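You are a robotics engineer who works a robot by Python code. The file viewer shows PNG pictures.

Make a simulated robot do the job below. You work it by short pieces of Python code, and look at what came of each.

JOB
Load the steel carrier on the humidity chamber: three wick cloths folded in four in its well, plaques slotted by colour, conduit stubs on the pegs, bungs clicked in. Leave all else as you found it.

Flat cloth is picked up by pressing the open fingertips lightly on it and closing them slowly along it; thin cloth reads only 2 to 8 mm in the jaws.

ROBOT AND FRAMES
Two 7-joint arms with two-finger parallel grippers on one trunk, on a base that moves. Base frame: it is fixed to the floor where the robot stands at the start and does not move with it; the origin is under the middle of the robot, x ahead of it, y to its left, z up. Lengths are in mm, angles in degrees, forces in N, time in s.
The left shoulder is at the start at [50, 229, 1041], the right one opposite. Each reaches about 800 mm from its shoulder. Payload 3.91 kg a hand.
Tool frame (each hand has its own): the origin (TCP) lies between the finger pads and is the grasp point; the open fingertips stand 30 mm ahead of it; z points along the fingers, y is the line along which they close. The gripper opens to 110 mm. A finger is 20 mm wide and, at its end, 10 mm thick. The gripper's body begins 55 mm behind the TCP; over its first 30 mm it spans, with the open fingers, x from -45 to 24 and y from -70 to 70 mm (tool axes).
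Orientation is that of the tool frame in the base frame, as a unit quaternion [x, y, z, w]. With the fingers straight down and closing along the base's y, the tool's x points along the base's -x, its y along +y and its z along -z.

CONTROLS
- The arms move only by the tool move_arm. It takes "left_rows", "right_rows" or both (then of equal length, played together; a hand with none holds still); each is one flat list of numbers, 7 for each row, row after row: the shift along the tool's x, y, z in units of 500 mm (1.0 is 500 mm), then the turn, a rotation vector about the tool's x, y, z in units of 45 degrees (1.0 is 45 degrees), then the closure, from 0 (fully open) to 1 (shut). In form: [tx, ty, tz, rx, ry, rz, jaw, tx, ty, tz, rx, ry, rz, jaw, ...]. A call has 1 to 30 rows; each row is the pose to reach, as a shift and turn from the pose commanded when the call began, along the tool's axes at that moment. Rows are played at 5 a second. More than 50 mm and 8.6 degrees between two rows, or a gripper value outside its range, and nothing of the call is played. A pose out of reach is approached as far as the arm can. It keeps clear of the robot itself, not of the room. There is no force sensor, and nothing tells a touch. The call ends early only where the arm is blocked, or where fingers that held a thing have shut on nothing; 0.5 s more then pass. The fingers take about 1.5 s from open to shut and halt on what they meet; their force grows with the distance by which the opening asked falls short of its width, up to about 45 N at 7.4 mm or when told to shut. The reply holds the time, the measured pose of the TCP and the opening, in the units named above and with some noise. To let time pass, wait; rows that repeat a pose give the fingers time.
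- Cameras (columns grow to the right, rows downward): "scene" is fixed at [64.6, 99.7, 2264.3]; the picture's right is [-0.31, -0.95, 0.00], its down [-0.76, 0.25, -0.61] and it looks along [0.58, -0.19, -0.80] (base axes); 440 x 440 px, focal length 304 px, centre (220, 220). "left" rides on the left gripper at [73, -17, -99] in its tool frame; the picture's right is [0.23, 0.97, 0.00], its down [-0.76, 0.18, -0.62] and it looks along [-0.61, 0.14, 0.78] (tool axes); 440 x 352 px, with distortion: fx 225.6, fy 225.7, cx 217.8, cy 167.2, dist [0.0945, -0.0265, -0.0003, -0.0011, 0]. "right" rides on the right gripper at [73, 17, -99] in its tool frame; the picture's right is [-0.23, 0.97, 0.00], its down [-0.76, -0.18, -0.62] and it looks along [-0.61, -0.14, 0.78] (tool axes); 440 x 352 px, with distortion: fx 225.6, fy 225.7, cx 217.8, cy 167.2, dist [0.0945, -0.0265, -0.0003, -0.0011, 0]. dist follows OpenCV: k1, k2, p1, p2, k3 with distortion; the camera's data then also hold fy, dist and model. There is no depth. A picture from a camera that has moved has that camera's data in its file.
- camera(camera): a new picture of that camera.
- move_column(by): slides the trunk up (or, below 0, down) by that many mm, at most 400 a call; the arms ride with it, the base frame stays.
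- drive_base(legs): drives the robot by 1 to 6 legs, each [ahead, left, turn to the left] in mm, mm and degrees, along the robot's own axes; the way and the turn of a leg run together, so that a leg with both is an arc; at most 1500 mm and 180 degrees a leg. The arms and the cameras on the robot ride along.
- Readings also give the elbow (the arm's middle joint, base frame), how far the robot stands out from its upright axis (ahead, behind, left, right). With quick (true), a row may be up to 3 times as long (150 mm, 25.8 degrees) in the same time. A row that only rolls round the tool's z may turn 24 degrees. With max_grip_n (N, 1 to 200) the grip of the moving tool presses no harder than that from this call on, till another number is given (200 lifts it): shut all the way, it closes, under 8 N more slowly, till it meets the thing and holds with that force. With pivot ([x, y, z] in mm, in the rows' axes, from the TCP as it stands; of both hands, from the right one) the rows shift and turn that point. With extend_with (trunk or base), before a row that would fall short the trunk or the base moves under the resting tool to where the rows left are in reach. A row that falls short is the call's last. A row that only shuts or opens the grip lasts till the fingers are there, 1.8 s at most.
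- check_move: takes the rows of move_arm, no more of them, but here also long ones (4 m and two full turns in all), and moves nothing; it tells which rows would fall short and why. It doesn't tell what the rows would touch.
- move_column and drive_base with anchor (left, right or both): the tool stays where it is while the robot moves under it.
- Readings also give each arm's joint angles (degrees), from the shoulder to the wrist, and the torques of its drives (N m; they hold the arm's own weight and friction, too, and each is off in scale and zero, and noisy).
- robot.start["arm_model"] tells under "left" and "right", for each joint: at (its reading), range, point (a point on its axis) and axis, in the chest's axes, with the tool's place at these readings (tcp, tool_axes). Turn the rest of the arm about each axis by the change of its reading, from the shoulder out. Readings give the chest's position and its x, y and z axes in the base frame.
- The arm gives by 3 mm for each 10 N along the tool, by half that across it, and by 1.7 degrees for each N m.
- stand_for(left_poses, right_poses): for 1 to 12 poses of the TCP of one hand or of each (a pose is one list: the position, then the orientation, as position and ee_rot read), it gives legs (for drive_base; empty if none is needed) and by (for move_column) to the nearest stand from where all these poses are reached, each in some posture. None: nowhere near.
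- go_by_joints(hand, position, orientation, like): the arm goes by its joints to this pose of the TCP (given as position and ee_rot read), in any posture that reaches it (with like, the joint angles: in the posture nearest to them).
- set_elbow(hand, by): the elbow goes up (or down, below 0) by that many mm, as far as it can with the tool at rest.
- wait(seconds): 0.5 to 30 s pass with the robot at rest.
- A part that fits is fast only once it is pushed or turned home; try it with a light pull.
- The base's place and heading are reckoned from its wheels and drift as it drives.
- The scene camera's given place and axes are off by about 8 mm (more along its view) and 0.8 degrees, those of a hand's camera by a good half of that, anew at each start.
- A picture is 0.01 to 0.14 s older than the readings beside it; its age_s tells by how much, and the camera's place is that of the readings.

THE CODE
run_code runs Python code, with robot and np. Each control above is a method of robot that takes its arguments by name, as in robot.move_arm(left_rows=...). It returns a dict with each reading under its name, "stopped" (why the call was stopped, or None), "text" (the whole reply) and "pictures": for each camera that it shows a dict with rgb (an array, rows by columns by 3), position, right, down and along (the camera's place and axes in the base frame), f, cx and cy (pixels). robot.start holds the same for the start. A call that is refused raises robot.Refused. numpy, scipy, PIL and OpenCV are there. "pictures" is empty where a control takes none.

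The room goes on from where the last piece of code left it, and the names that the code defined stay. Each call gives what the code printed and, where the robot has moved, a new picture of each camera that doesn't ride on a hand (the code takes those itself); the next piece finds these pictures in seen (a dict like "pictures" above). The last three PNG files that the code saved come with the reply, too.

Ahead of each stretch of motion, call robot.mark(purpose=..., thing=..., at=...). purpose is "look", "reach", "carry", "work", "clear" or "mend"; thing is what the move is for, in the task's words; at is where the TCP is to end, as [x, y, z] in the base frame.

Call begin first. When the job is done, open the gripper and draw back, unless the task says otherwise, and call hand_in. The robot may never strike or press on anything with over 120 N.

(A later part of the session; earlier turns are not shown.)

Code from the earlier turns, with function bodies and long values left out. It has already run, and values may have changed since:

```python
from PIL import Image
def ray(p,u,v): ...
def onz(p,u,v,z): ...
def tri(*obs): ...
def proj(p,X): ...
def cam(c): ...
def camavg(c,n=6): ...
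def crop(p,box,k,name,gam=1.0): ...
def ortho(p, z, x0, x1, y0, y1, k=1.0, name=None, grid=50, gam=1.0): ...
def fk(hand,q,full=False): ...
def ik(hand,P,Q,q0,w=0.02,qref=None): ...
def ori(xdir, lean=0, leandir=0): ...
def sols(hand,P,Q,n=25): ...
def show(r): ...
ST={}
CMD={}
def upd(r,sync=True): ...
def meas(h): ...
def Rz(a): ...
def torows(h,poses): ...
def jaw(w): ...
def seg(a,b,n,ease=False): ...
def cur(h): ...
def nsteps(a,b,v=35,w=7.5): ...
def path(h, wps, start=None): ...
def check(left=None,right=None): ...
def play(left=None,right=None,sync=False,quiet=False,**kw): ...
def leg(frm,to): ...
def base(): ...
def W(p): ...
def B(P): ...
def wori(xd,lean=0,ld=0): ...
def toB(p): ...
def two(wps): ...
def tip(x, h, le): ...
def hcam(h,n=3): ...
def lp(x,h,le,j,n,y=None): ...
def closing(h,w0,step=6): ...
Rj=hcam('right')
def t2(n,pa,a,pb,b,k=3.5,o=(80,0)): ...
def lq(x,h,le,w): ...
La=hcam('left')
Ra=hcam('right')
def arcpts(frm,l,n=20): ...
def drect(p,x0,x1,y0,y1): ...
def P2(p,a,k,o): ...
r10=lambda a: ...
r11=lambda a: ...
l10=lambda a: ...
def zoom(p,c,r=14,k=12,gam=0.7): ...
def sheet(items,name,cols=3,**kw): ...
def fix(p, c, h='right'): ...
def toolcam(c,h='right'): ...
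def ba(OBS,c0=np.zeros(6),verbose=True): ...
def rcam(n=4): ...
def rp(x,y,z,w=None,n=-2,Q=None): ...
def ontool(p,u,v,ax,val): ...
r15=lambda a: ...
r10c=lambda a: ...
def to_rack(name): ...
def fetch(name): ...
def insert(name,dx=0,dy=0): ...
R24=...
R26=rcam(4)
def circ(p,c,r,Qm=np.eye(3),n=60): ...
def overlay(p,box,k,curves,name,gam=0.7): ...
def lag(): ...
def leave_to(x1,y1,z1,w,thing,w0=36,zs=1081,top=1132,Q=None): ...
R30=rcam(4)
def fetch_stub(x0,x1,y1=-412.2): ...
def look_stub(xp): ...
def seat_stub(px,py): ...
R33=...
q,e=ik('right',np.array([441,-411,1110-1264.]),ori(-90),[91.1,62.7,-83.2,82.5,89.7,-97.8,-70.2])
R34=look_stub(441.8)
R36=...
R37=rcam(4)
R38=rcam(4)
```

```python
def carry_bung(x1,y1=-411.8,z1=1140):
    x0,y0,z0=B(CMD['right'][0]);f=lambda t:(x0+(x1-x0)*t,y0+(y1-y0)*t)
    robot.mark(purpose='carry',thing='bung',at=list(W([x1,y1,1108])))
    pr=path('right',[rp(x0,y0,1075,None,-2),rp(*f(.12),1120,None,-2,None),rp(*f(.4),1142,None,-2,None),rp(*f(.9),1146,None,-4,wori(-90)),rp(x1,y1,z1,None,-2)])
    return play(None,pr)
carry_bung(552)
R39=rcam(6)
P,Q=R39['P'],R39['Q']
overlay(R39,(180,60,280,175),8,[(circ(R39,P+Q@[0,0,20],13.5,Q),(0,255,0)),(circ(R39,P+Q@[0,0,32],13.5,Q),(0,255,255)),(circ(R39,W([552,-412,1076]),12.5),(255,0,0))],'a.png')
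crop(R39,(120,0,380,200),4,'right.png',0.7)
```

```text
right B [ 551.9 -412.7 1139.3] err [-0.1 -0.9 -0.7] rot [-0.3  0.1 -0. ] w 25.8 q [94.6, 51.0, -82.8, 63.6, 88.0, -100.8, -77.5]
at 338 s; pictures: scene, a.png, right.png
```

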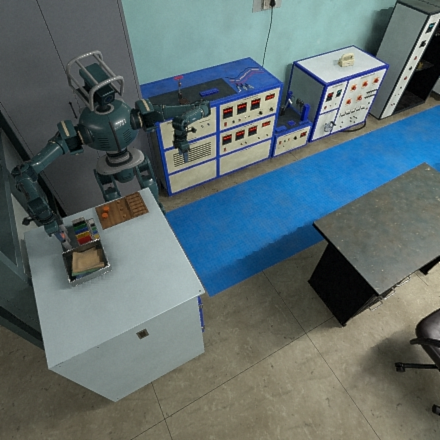

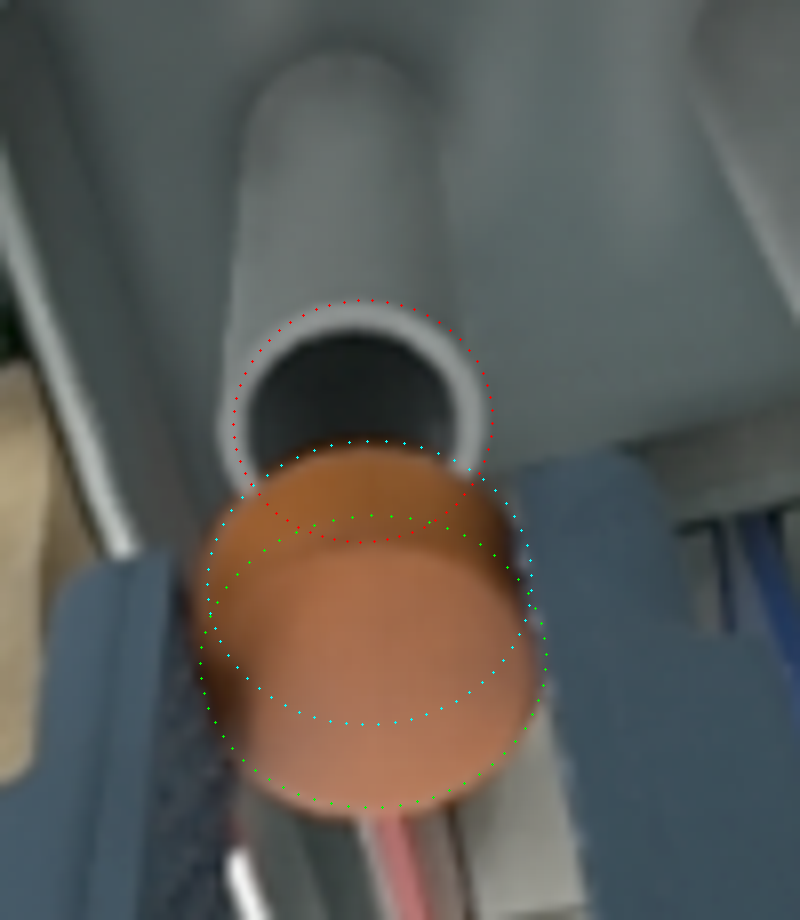

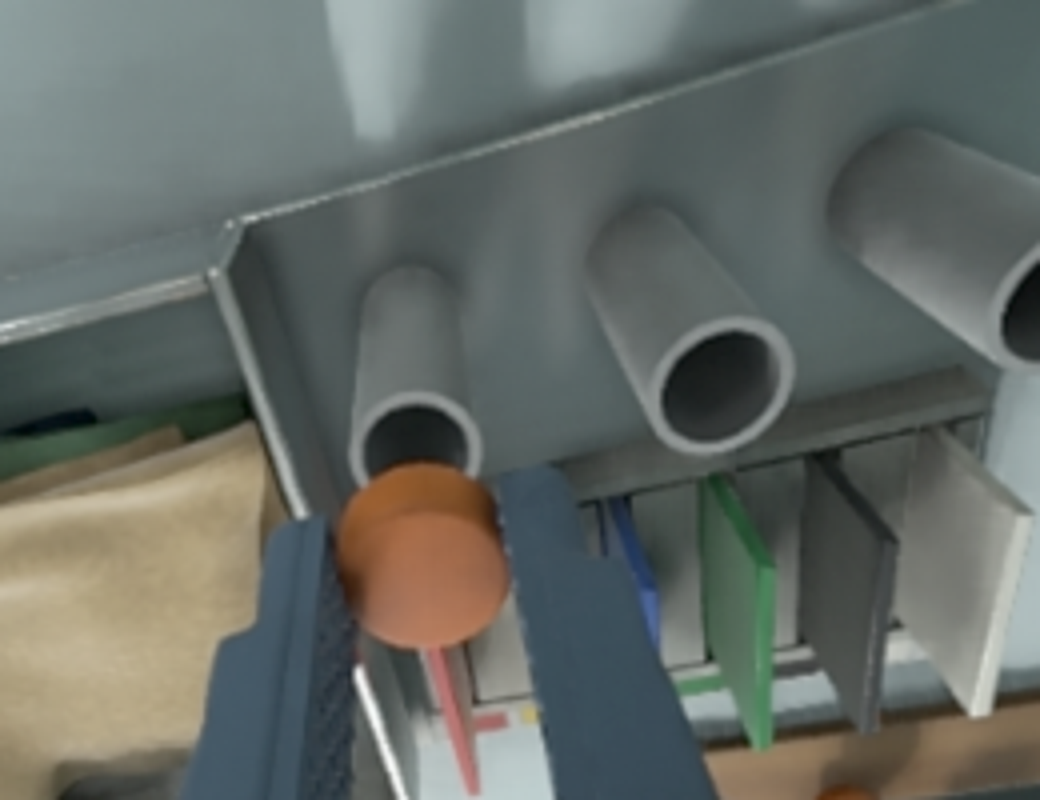

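```python
px,py=552.1,-412.0
def st(): 
    p=B(meas('right')[0]);print('cmd',round(CMD['right'][0][2],1),'at',p,'lag',round(lag(),1),'w',ST['right_gripper_width'],'tau',ST['right_joint torques'][:4],'chest',ST['chest position'][2])
r=play(None,path('right',[rp(px,py,1124,None,-2),rp(px,py,1115,None,-3)]),quiet=True);st()
R40=rcam(3)
robot.mark(purpose='work',thing='bung',at=list(W([px,py,1108])))
if lag()<2:
    r=play(None,path('right',[rp(px,py,1107,None,-3)]),quiet=True);st()
R41=rcam(3)
crop(R40,(160,40,300,180),6,'a.png',0.7);crop(R41,(160,40,300,180),6,'right.png',0.7)
```

```text
cmd 1115.0 at [ 551.6 -412.6 1117. ] lag 2.0 w 25.8 tau [10.28, 0.32, 4.5, 0.87] chest 1254.3
at 339 s; pictures: scene, a.png, right.png
```

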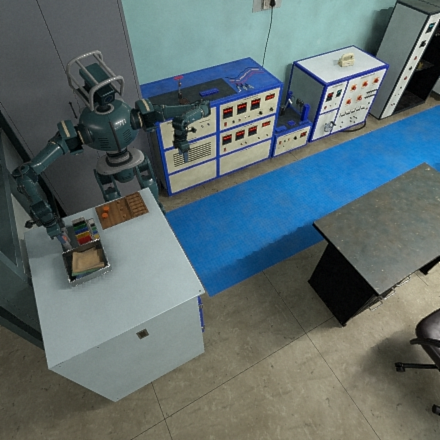

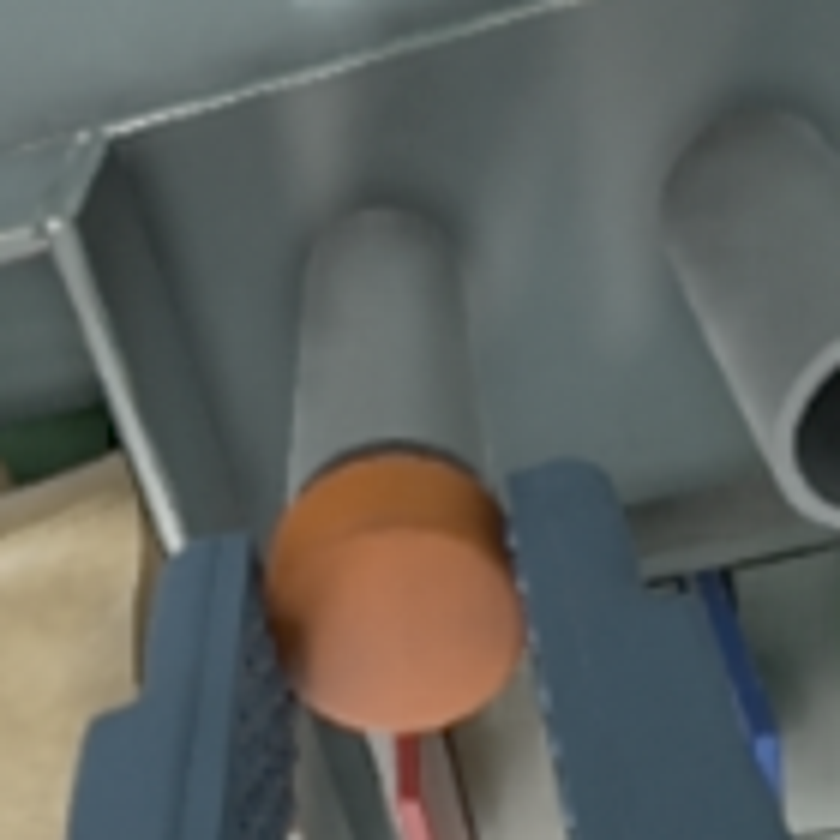

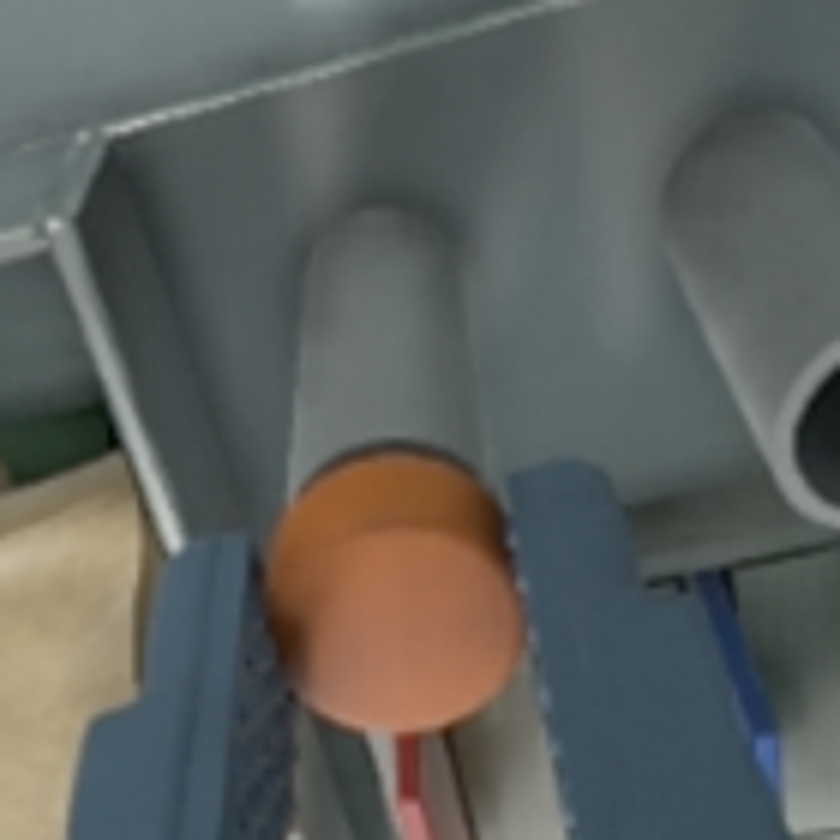

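```python
for zc in (1110,1106,1102):
    r=play(None,path('right',[rp(px,py,zc,None,-2)]),quiet=True);st()
    if r['stopped'] or meas('right')[0][2]<1111.5: break
R42=rcam(3)
crop(R42,(160,40,300,180),6,'right.png',0.7)
```

```text
cmd 1110.0 at [ 551.7 -412.4 1115.4] lag 5.4 w 25.8 tau [7.31, -0.01, 2.9, 0.65] chest 1254.2
cmd 1106.0 at [ 551.4 -412.3 1114.2] lag 8.2 w 25.8 tau [5.03, -1.05, 1.52, 0.36] chest 1254.2
cmd 1102.0 at [ 551.3 -412.6 1113.1] lag 11.1 w 25.8 tau [3.08, -1.72, 0.7, 0.53] chest 1254.4
at 341 s; pictures: scene, right.png
```

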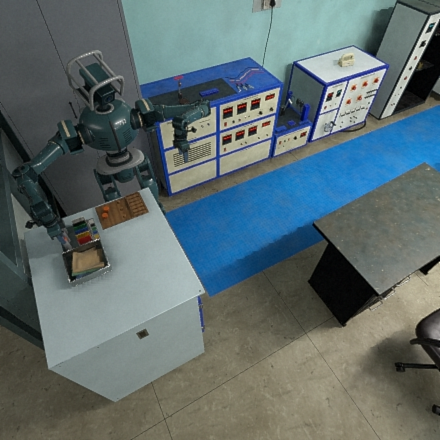

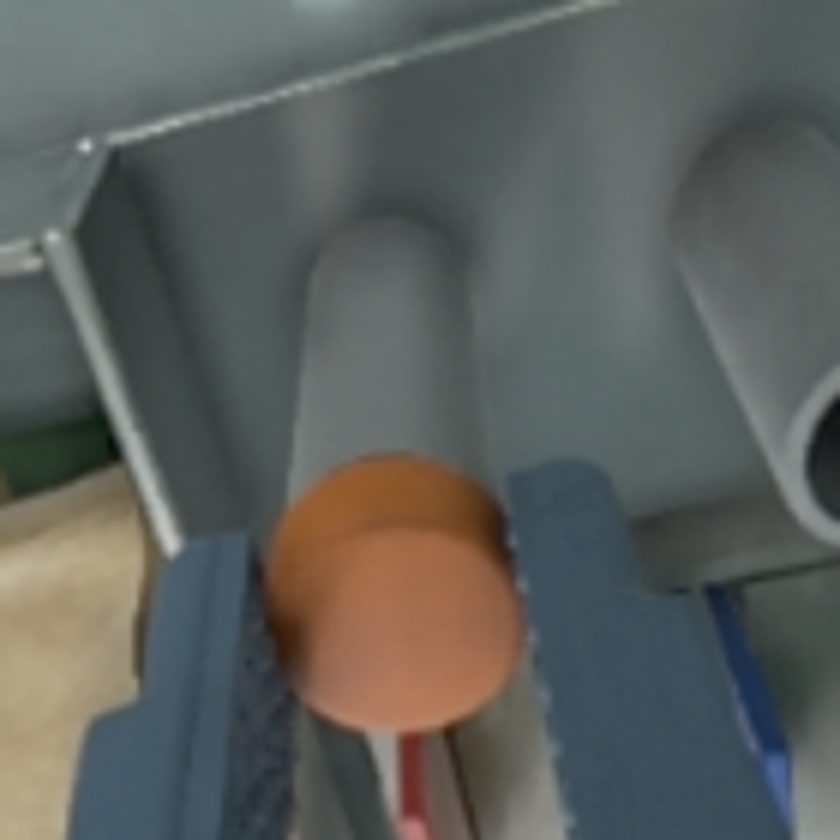

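```python
zprev=meas('right')[0][2]
for zc in (1098,1095,1092):
    r=play(None,path('right',[rp(px,py,zc,None,-2)]),quiet=True);st()
    z=meas('right')[0][2];dz=zprev-z;zprev=z
    if r['stopped'] or dz>1.8 or dz<0.3 or lag()>18: break
R43=rcam(3)
crop(R43,(160,40,300,180),6,'right.png',0.7)
```

```text
cmd 1098.0 at [ 551.3 -412.7 1109.3] lag 11.3 w 25.8 tau [3.41, -2.03, 0.01, 0.47] chest 1254.4
at 342 s; pictures: scene, right.png
```

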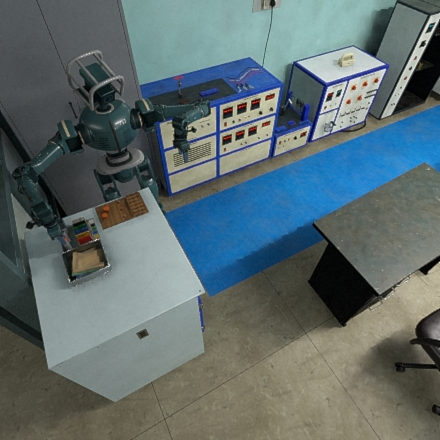

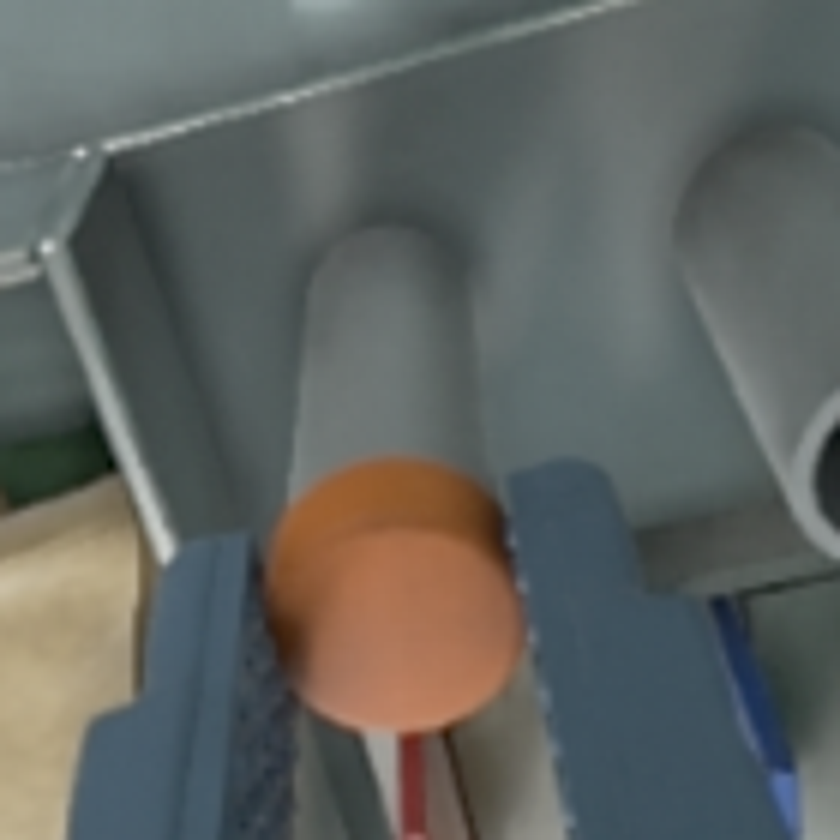

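```python
r=play(None,path('right',[rp(px,py,1095,None,-1)]),quiet=True);st()
if meas('right')[0][2]>1108.6:
    r=play(None,path('right',[rp(px,py,1109.5,None,-2)]),quiet=True);st()
    R44=rcam(3)
    r=play(None,path('right',[rp(px,py,1117,None,-2)]),quiet=True);st()
    R45=rcam(3)
    crop(R44,(160,40,300,180),6,'a.png',0.7);crop(R45,(160,40,300,180),6,'right.png',0.7)
```

```text
cmd 1095.0 at [ 551.1 -412.7 1109.3] lag 14.3 w 25.8 tau [-0.4, -1.26, -1.15, 0.44] chest 1254.3
cmd 1109.5 at [ 551.9 -412.8 1109.3] lag -0.2 w 25.8 tau [11.38, 0.0, 4.81, -0.26] chest 1253.8
cmd 1117.0 at [ 552.1 -412.4 1116.6] lag -0.4 w 25.8 tau [12.87, -0.61, 5.72, 0.3] chest 1254.3
at 343 s; pictures: scene, a.png, right.png
```

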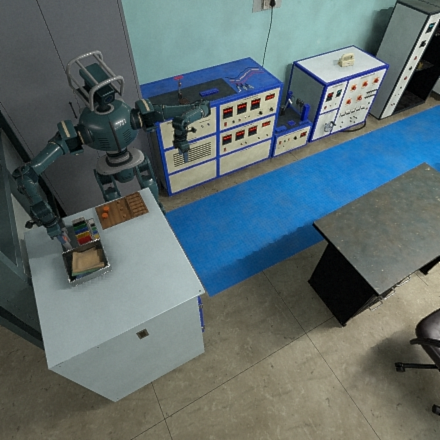

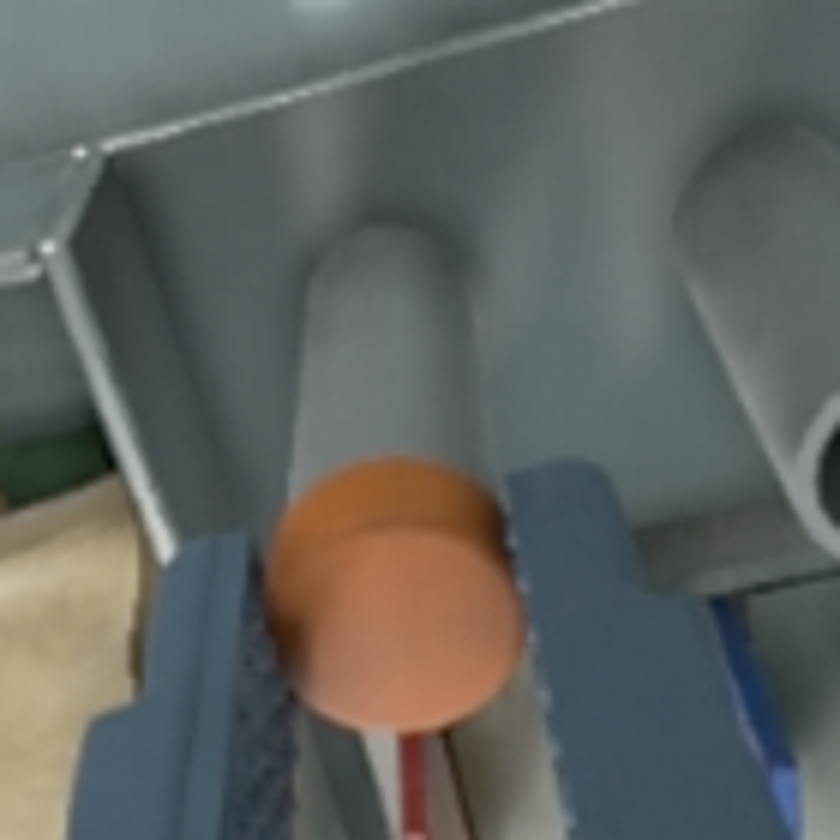

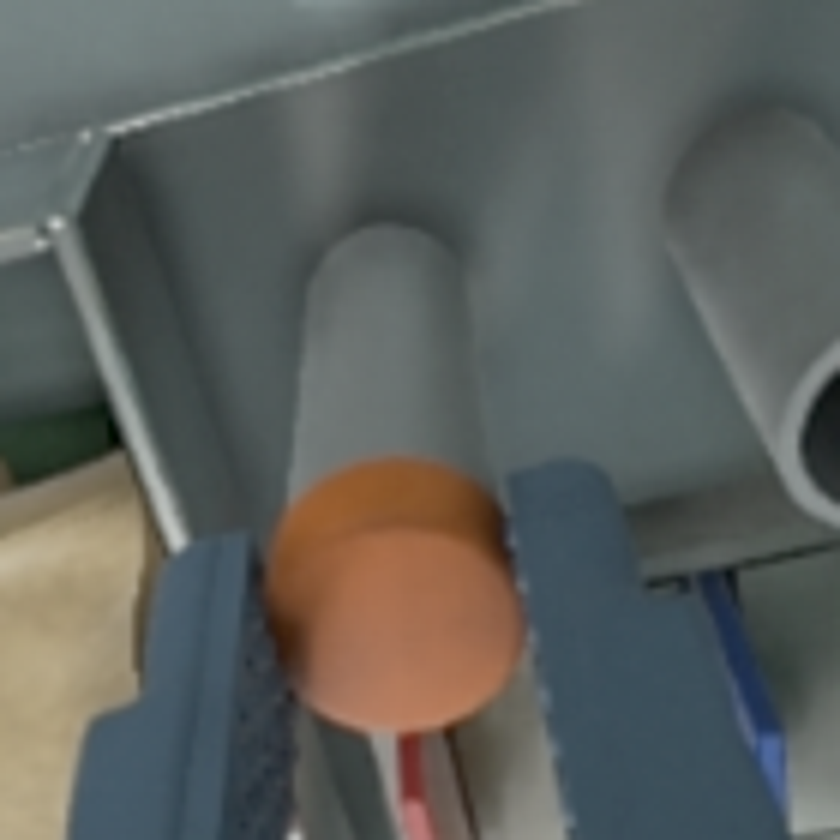

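```python
r=play(None,path('right',[rp(px,py,1107.5,None,-2)]),quiet=True);st()
def to_bung(x1,y1,yaw):
    x0,y0,z0=B(CMD['right'][0]);f=lambda t:(x0+(x1-x0)*t,y0+(y1-y0)*t)
    robot.mark(purpose='clear',thing='bung',at=list(W([x0,y0,1140])))
    play(None,path('right',[rp(x0,y0,z0+1.5,36,-1),rp(x0,y0,z0+1.5,36,-1),rp(x0,y0,1138,None,-2)]),quiet=True)
    p=rcam(3)
    robot.mark(purpose='reach',thing='bung',at=list(W([x1,y1,1046.5])))
    play(None,path('right',[rp(*f(.35),1140,None,-3,wori(-90+yaw*.4)),rp(*f(.8),1122,None,-3,wori(-90+yaw*.9)),rp(x1,y1,1090,None,-2,wori(-90+yaw)),rp(x1,y1,1072,None,-1)]))
    return p
R46=to_bung(441.2,-206.2,20)
R47=rcam(6)
crop(R46,(120,0,380,200),4,'a.png',0.7)
ortho(toB(R47),1026.5,380,480,-240,-160,8,'b.png',10,0.7);
```

```text
cmd 1107.5 at [ 552.  -412.2 1109.5] lag 2.0 w 25.8 tau [11.01, -0.64, 4.11, -0.25] chest 1251.5
right B [ 440.6 -206.  1071.4] err [-0.6  0.2 -0.6] rot [-0.1  0.1  0.2] w 35.9 q [87.1, 49.2, -84.5, 108.0, 89.2, -93.6, -51.5]
at 348 s; pictures: scene, a.png, b.png
```

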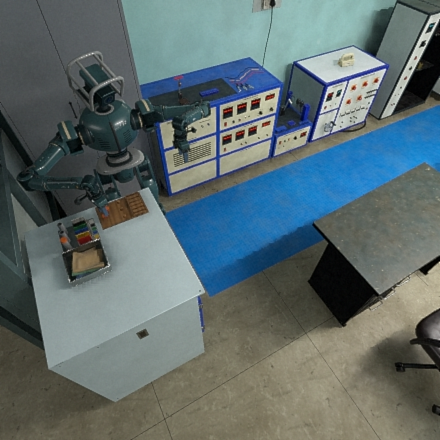

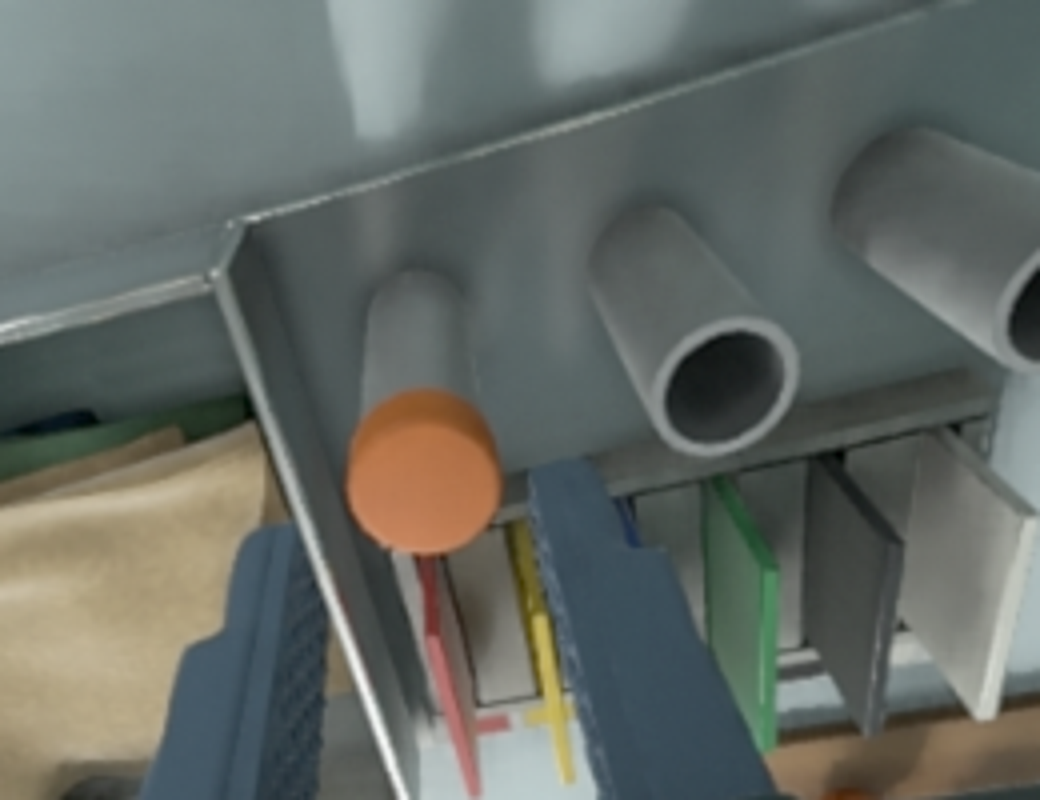

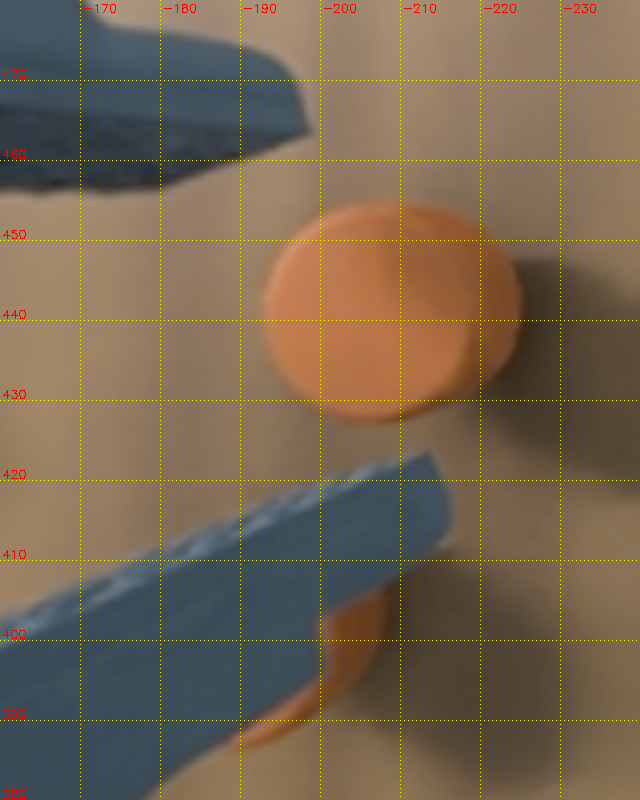

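```python
import inspect
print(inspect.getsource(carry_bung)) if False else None
play(None,path('right',[rp(441.2,-206.2,1046.5,None,-3)]))
play(None,path('right',[(None,None,1,-1)]))
st()
print(ST['right'] if 'right' in ST else ST.keys())
```

```text
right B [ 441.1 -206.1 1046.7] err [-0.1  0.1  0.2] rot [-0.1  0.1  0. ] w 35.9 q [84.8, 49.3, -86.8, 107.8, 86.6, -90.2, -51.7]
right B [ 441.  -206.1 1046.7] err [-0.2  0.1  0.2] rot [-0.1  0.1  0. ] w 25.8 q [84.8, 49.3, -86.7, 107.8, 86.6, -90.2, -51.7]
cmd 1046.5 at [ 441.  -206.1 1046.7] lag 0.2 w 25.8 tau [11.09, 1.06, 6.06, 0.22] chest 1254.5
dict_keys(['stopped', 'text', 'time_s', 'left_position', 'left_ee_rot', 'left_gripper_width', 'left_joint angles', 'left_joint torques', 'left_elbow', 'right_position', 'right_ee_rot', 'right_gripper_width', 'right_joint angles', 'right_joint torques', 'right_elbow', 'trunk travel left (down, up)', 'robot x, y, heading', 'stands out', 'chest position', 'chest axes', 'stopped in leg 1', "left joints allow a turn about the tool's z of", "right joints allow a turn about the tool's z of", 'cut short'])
at 349 s; pictures: scene
```

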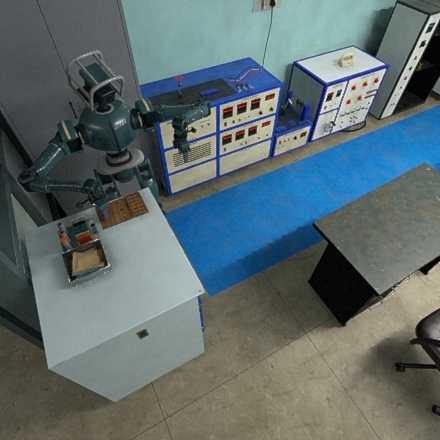

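```python
carry_bung(496.3)
st()
p=rcam(6);P,Q=p['P'],p['Q']
overlay(p,(180,60,280,175),8,[(circ(p,P+Q@[0,0,20],13.5,Q),(0,255,0)),(circ(p,P+Q@[0,0,32],13.5,Q),(0,255,255)),(circ(p,W([496.3,-412,1076]),12.5),(255,0,0))],'a.png')
crop(p,(0,0,440,352),2,'b.png')
```

```text
right B [ 496.  -412.5 1139.8] err [-0.3 -0.7 -0.2] rot [-0.3 -0.2 -0. ] w 25.8 q [93.8, 61.8, -81.4, 81.3, 90.3, -102.1, -70.3]
cmd 1140.0 at [ 496.  -412.5 1139.8] lag -0.2 w 25.8 tau [10.5, -0.54, 5.62, 0.37] chest 1252.8
at 352 s; pictures: scene, a.png, b.png
```

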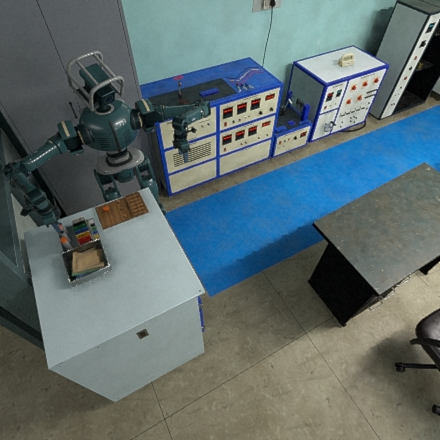

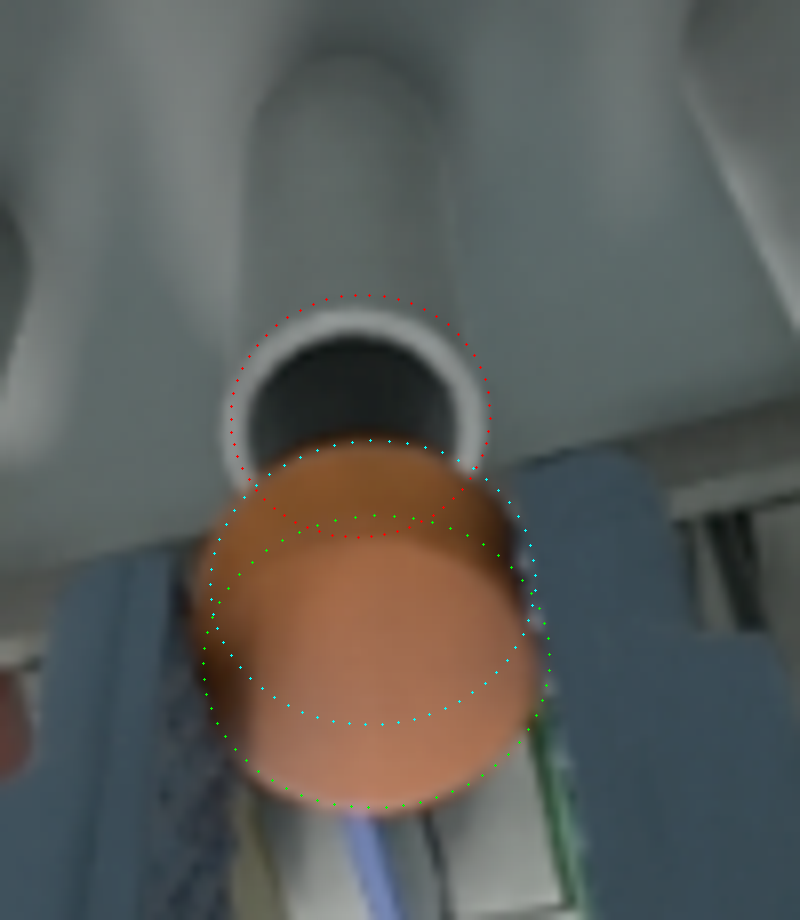

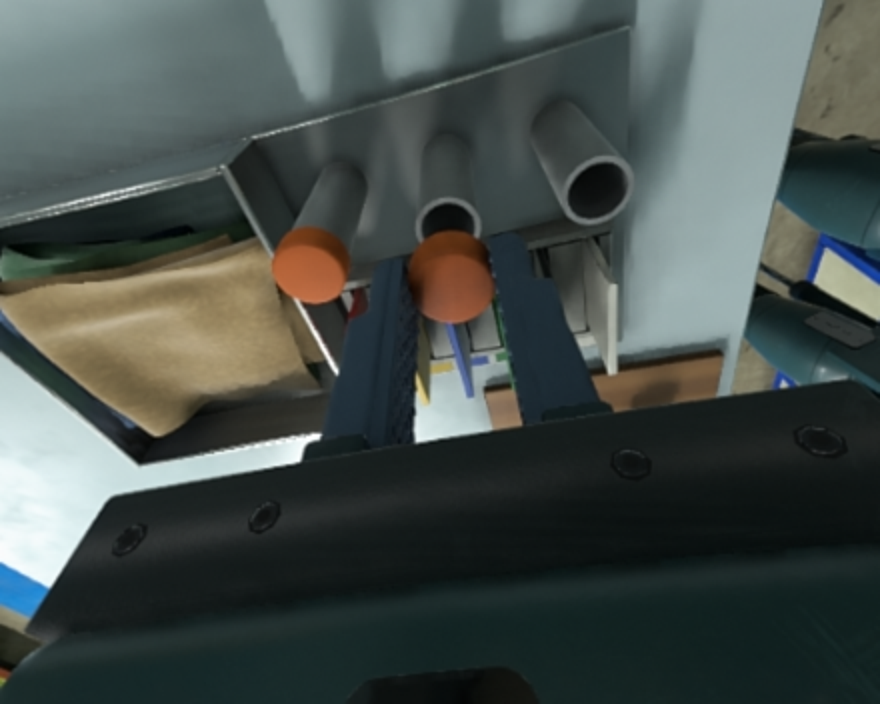

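```python
px,py=496.2,-411.3
play(None,path('right',[rp(px,py,1124,None,-2),rp(px,py,1115,None,-2)]))
st()
robot.mark(purpose='work',thing='bung in the middle conduit stub',at=list(W([px,py,1109])))
play(None,path('right',[rp(px,py,1104,None,-3)]))
st()
p=rcam(3);crop(p,(150,60,310,200),5,'a.png')
```

```text
right B [ 496.1 -411.8 1116.9] err [-0.1 -0.5  1.9] rot [-0.4  0.  -0. ] w 25.8 q [91.0, 62.4, -81.7, 82.3, 89.6, -99.0, -70.0]
cmd 1115.0 at [ 496.1 -411.8 1116.9] lag 1.9 w 25.8 tau [8.56, -0.3, 4.76, 0.46] chest 1252.9
right B [ 496.  -412.1 1113.5] err [-0.2 -0.8  9.5] rot [-0.2  0.5 -0.2] w 25.8 q [90.4, 62.6, -81.6, 82.6, 89.0, -98.3, -69.9]
cmd 1104.0 at [ 496.  -412.1 1113.5] lag 9.5 w 25.8 tau [3.46, -1.08, 0.67, 0.66] chest 1252.8
at 354 s; pictures: scene, a.png
```

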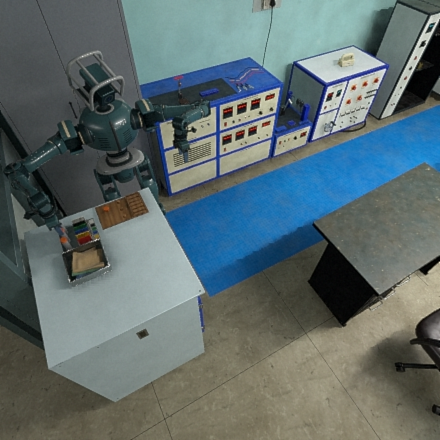

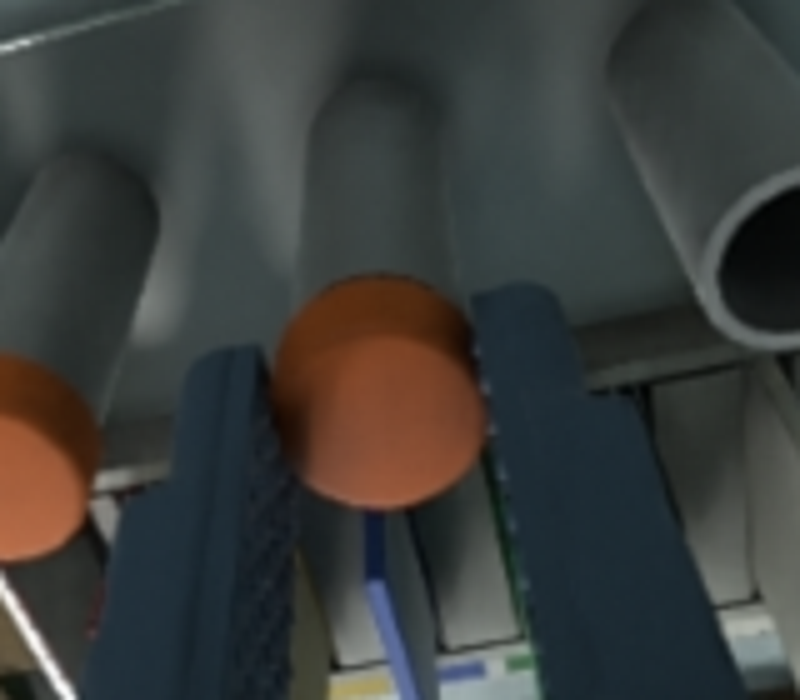

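```python
for z in (1100,1097,1095,1093):
    play(None,path('right',[rp(px,py,z,None,-1)]),quiet=True)
    st()
    if B(meas('right')[0])[2]<1110.2: break
p=rcam(3);crop(p,(150,60,310,200),5,'a.png')
```

```text
cmd 1100.0 at [ 496.2 -412.1 1110.2] lag 10.2 w 25.8 tau [2.45, -0.48, 0.38, 0.62] chest 1252.7
cmd 1097.0 at [ 496.  -411.7 1109.3] lag 12.3 w 25.8 tau [0.8, -1.5, -0.79, 0.53] chest 1254.9
at 355 s; pictures: scene, a.png
```

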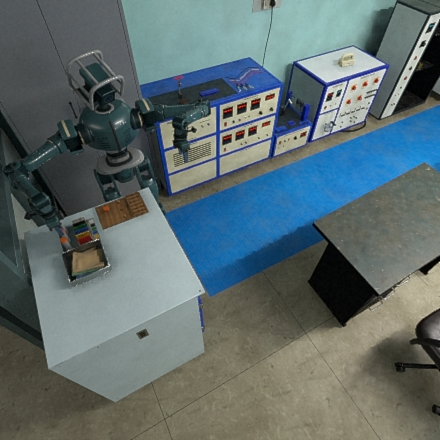

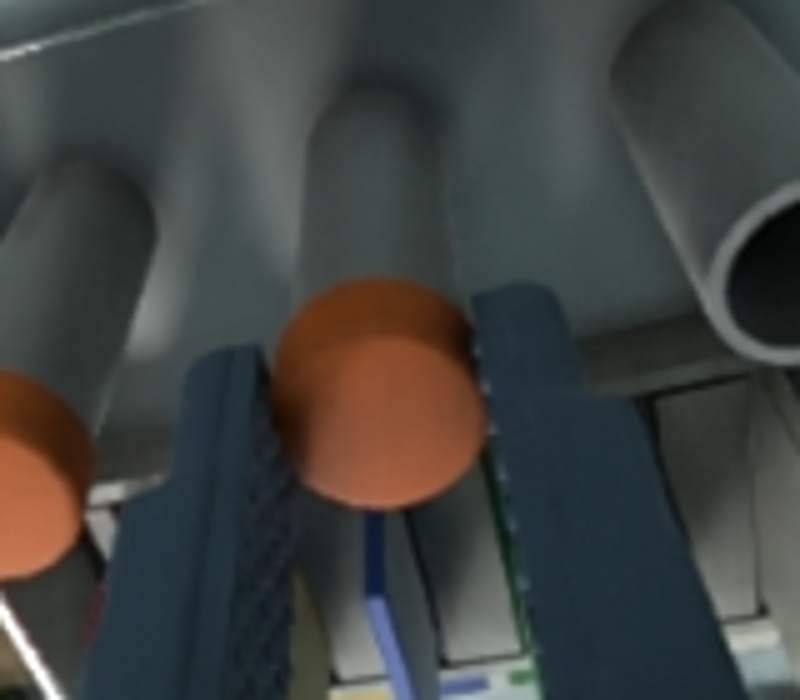

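```python
play(None,path('right',[rp(px,py,1094.5,None,-1)]),quiet=True); st()
play(None,path('right',[rp(px,py,1109.5,None,-2),rp(px,py,1116,None,-1)]),quiet=True); st()
p=rcam(3);crop(p,(150,40,310,200),5,'a.png')
```

```text
cmd 1094.5 at [ 495.8 -411.6 1109.3] lag 14.8 w 25.8 tau [-1.28, -1.64, -1.77, 0.54] chest 1254.8
cmd 1116.0 at [ 496.5 -412.  1115.6] lag -0.4 w 25.8 tau [11.49, -0.79, 6.1, -0.32] chest 1254.5
at 357 s; pictures: scene, a.png
```

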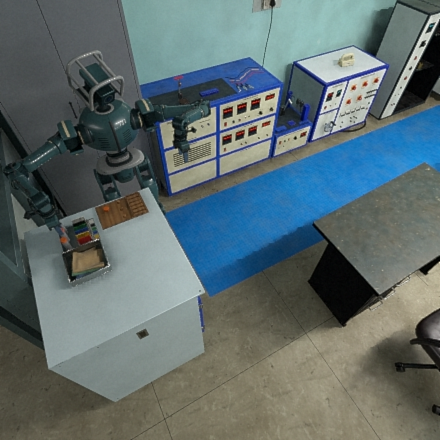

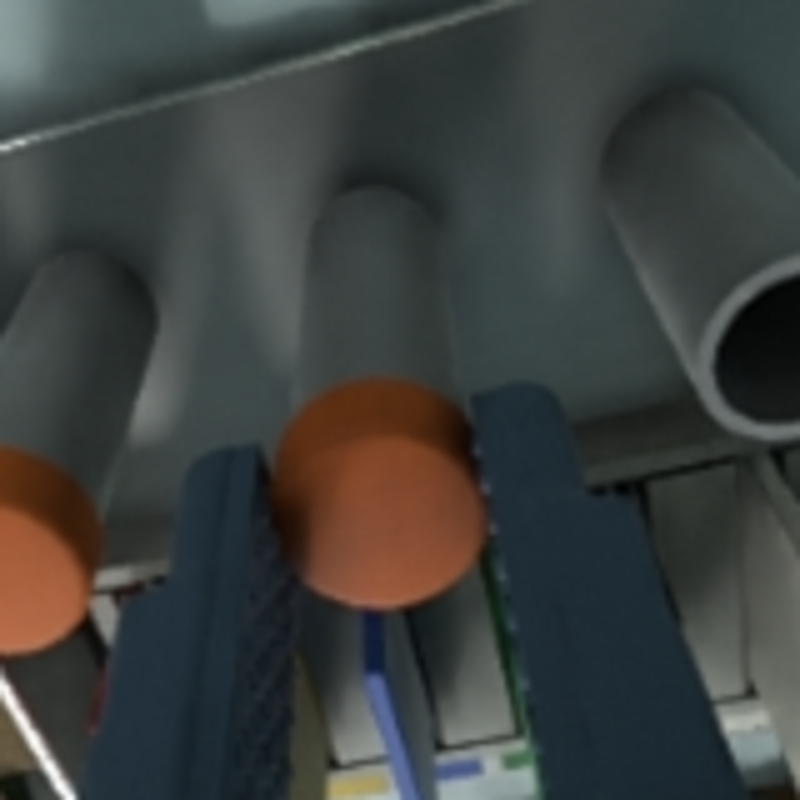

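```python
play(None,path('right',[rp(px,py,1107.5,None,-2)]),quiet=True); st()
r=to_bung(400.2,-188.6,0)
st()
p=rcam(6);P,Q=p['P'],p['Q']
overlay(p,(170,50,290,190),6,[(circ(p,W([400.2,-188.6,1026.5]),13.5),(0,255,0))],'a.png')
try: crop(r,(0,0,440,352),2,'b.png')
except Exception as e: print(e)
```

```text
cmd 1107.5 at [ 496.2 -411.9 1109.5] lag 2.0 w 25.8 tau [8.51, 0.23, 4.82, 0.6] chest 1254.7
right B [ 399.7 -188.4 1071.6] err [-0.5  0.2 -0.4] rot [-0.3  0.1 -0.2] w 35.9 q [87.1, 50.5, -85.2, 117.3, 89.5, -92.9, -23.2]
cmd 1072.0 at [ 399.7 -188.4 1071.6] lag -0.4 w 35.9 tau [10.32, 1.33, 6.04, -0.42] chest 1254.5
at 361 s; pictures: scene, a.png, b.png
```

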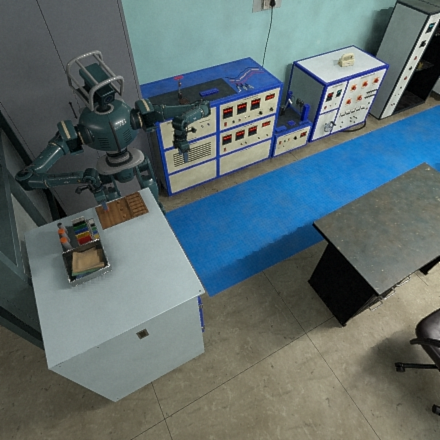

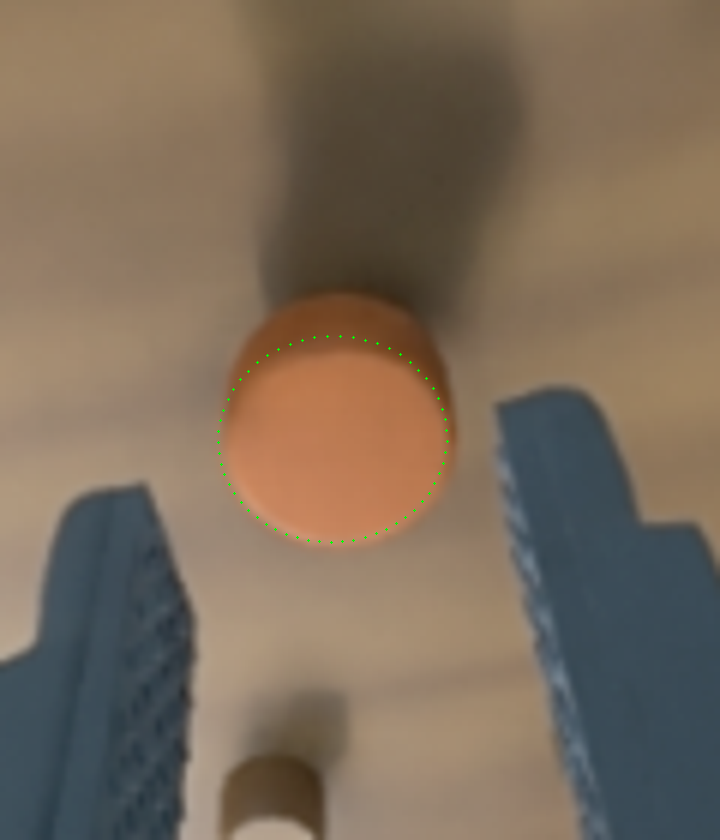

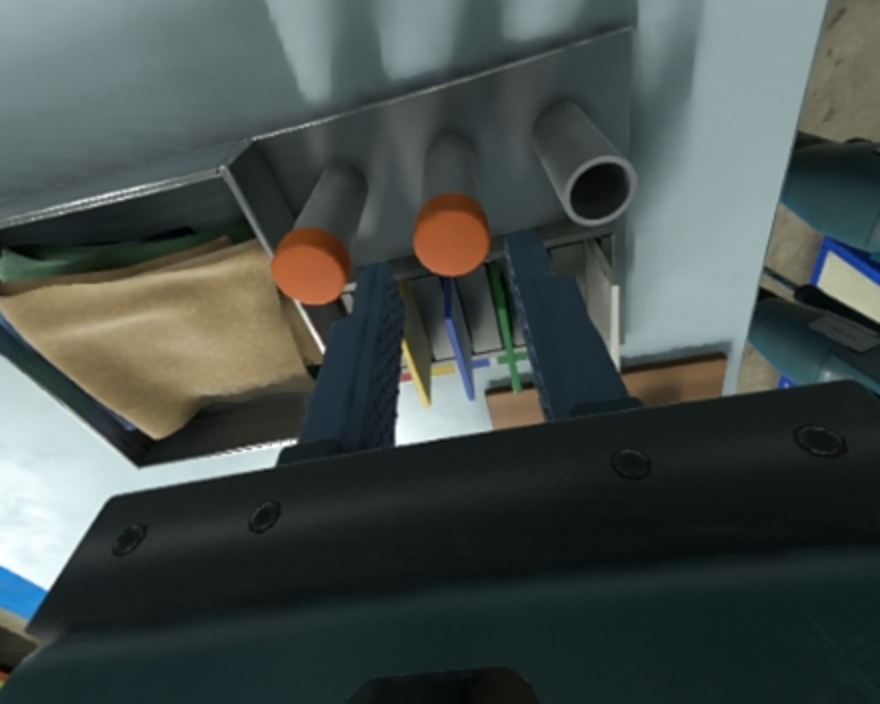

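```python
play(None,path('right',[rp(399.8,-188.3,1046.5,None,-3)]))
play(None,path('right',[(None,None,1,-1)]))
st()
assert 23<ST['right_gripper_width']<29
carry_bung(441.0)
st()
p=rcam(6);P,Q=p['P'],p['Q']
overlay(p,(180,60,280,175),8,[(circ(p,P+Q@[0,0,20],13.5,Q),(0,255,0)),(circ(p,P+Q@[0,0,32],13.5,Q),(0,255,255)),(circ(p,W([441.0,-412,1076]),12.5),(255,0,0))],'a.png')
crop(p,(0,0,440,352),2,'b.png')
```

```text
right B [ 399.5 -188.3 1046. ] err [-0.3  0.  -0.5] rot [-0.3  0.1 -0.2] w 35.9 q [84.1, 50.5, -86.6, 117.2, 86.2, -90.4, -23.3]
right B [ 399.5 -188.4 1046.7] err [-0.3 -0.1  0.2] rot [-0.3  0.1 -0.2] w 25.8 q [84.2, 50.5, -86.6, 117.2, 86.2, -90.5, -23.3]
cmd 1046.5 at [ 399.5 -188.4 1046.7] lag 0.2 w 25.8 tau [9.72, 1.12, 5.34, -0.14] chest 1254.5
right B [ 440.6 -411.9 1139.5] err [-0.4 -0.1 -0.5] rot [ 0.  -0.3 -0. ] w 25.8 q [94.3, 71.4, -81.8, 95.8, 92.8, -102.4, -65.1]
cmd 1140.0 at [ 440.6 -411.9 1139.5] lag -0.5 w 25.8 tau [9.42, -0.83, 5.69, -0.16] chest 1253.8
at 365 s; pictures: scene, a.png, b.png
```

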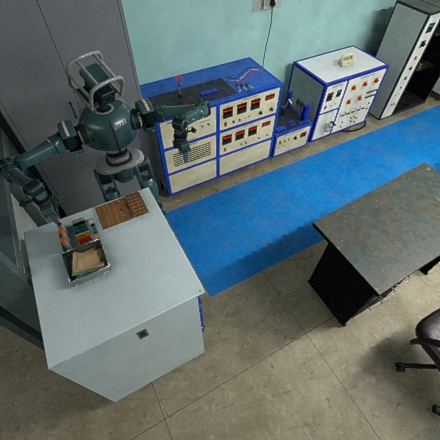

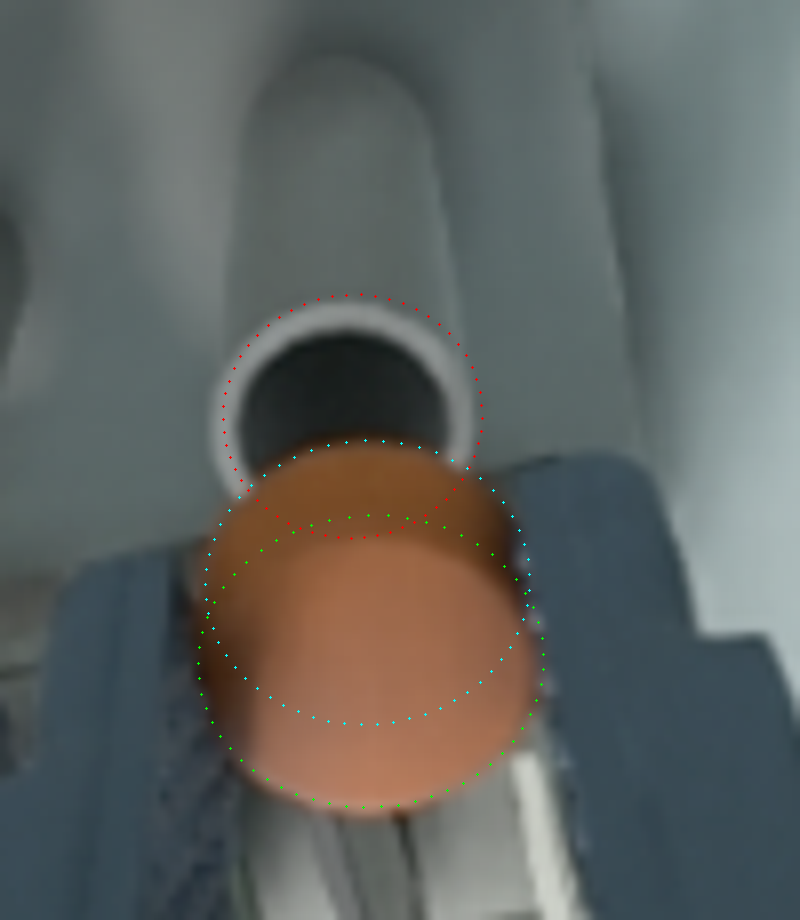

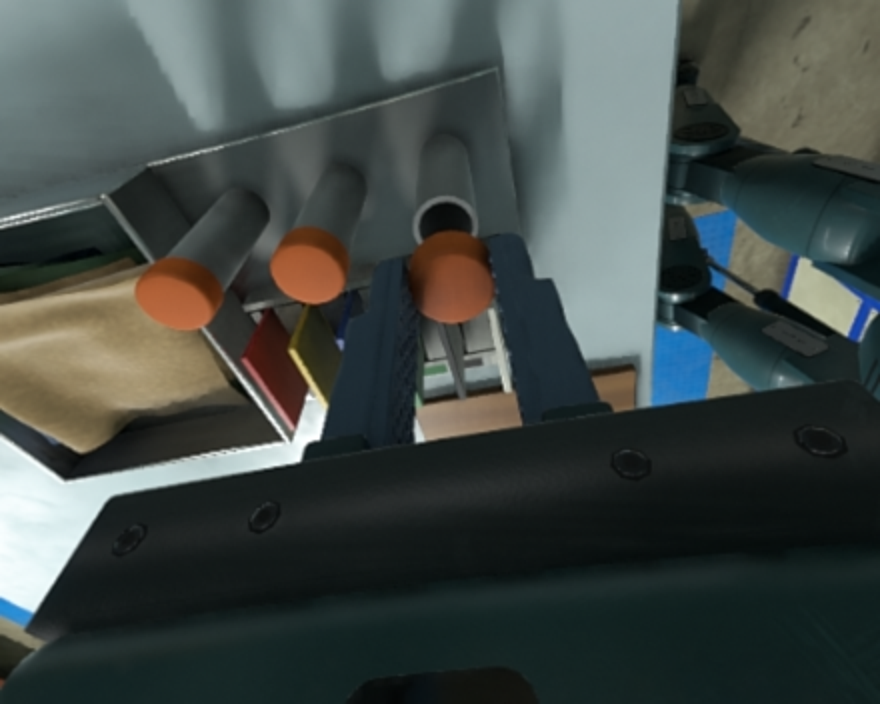

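```python
px,py=441.4,-411.5
play(None,path('right',[rp(px,py,1124,None,-2),rp(px,py,1115,None,-2)]))
st()
robot.mark(purpose='work',thing='bung in the near conduit stub',at=list(W([px,py,1109])))
play(None,path('right',[rp(px,py,1102,None,-3)]))
st()
z0=B(meas('right')[0])[2]
if z0<1115:
    for z in (1098,1095,1093):
        play(None,path('right',[rp(px,py,z,None,-1)]),quiet=True)
        st()
        if B(meas('right')[0])[2]<1110.2: break
p=rcam(3);crop(p,(150,40,310,200),5,'a.png')
```

```text
right B [ 441.4 -412.1 1117.5] err [ 0.  -0.6  2.5] rot [ 0.  -0.2 -0. ] w 25.8 q [91.7, 72.0, -82.5, 96.6, 91.6, -99.1, -65.2]
cmd 1115.0 at [ 441.4 -412.1 1117.5] lag 2.5 w 25.8 tau [6.31, 0.23, 4.57, -0.05] chest 1254.0
right B [ 440.9 -412.  1114.3] err [-0.5 -0.5 12.3] rot [ 0.1  0.7 -0.2] w 25.8 q [90.9, 72.2, -82.4, 96.9, 91.0, -98.1, -65.1]
cmd 1102.0 at [ 440.9 -412.  1114.3] lag 12.3 w 25.8 tau [-0.86, -0.98, -0.76, 0.9] chest 1254.0
cmd 1098.0 at [ 441.  -412.1 1113.5] lag 15.5 w 25.8 tau [-2.4, -1.34, -2.6, 0.84] chest 1253.9
cmd 1095.0 at [ 441.  -411.6 1109.7] lag 14.7 w 25.8 tau [-1.63, -1.68, -2.13, -0.03] chest 1253.8
at 368 s; pictures: scene, a.png
```

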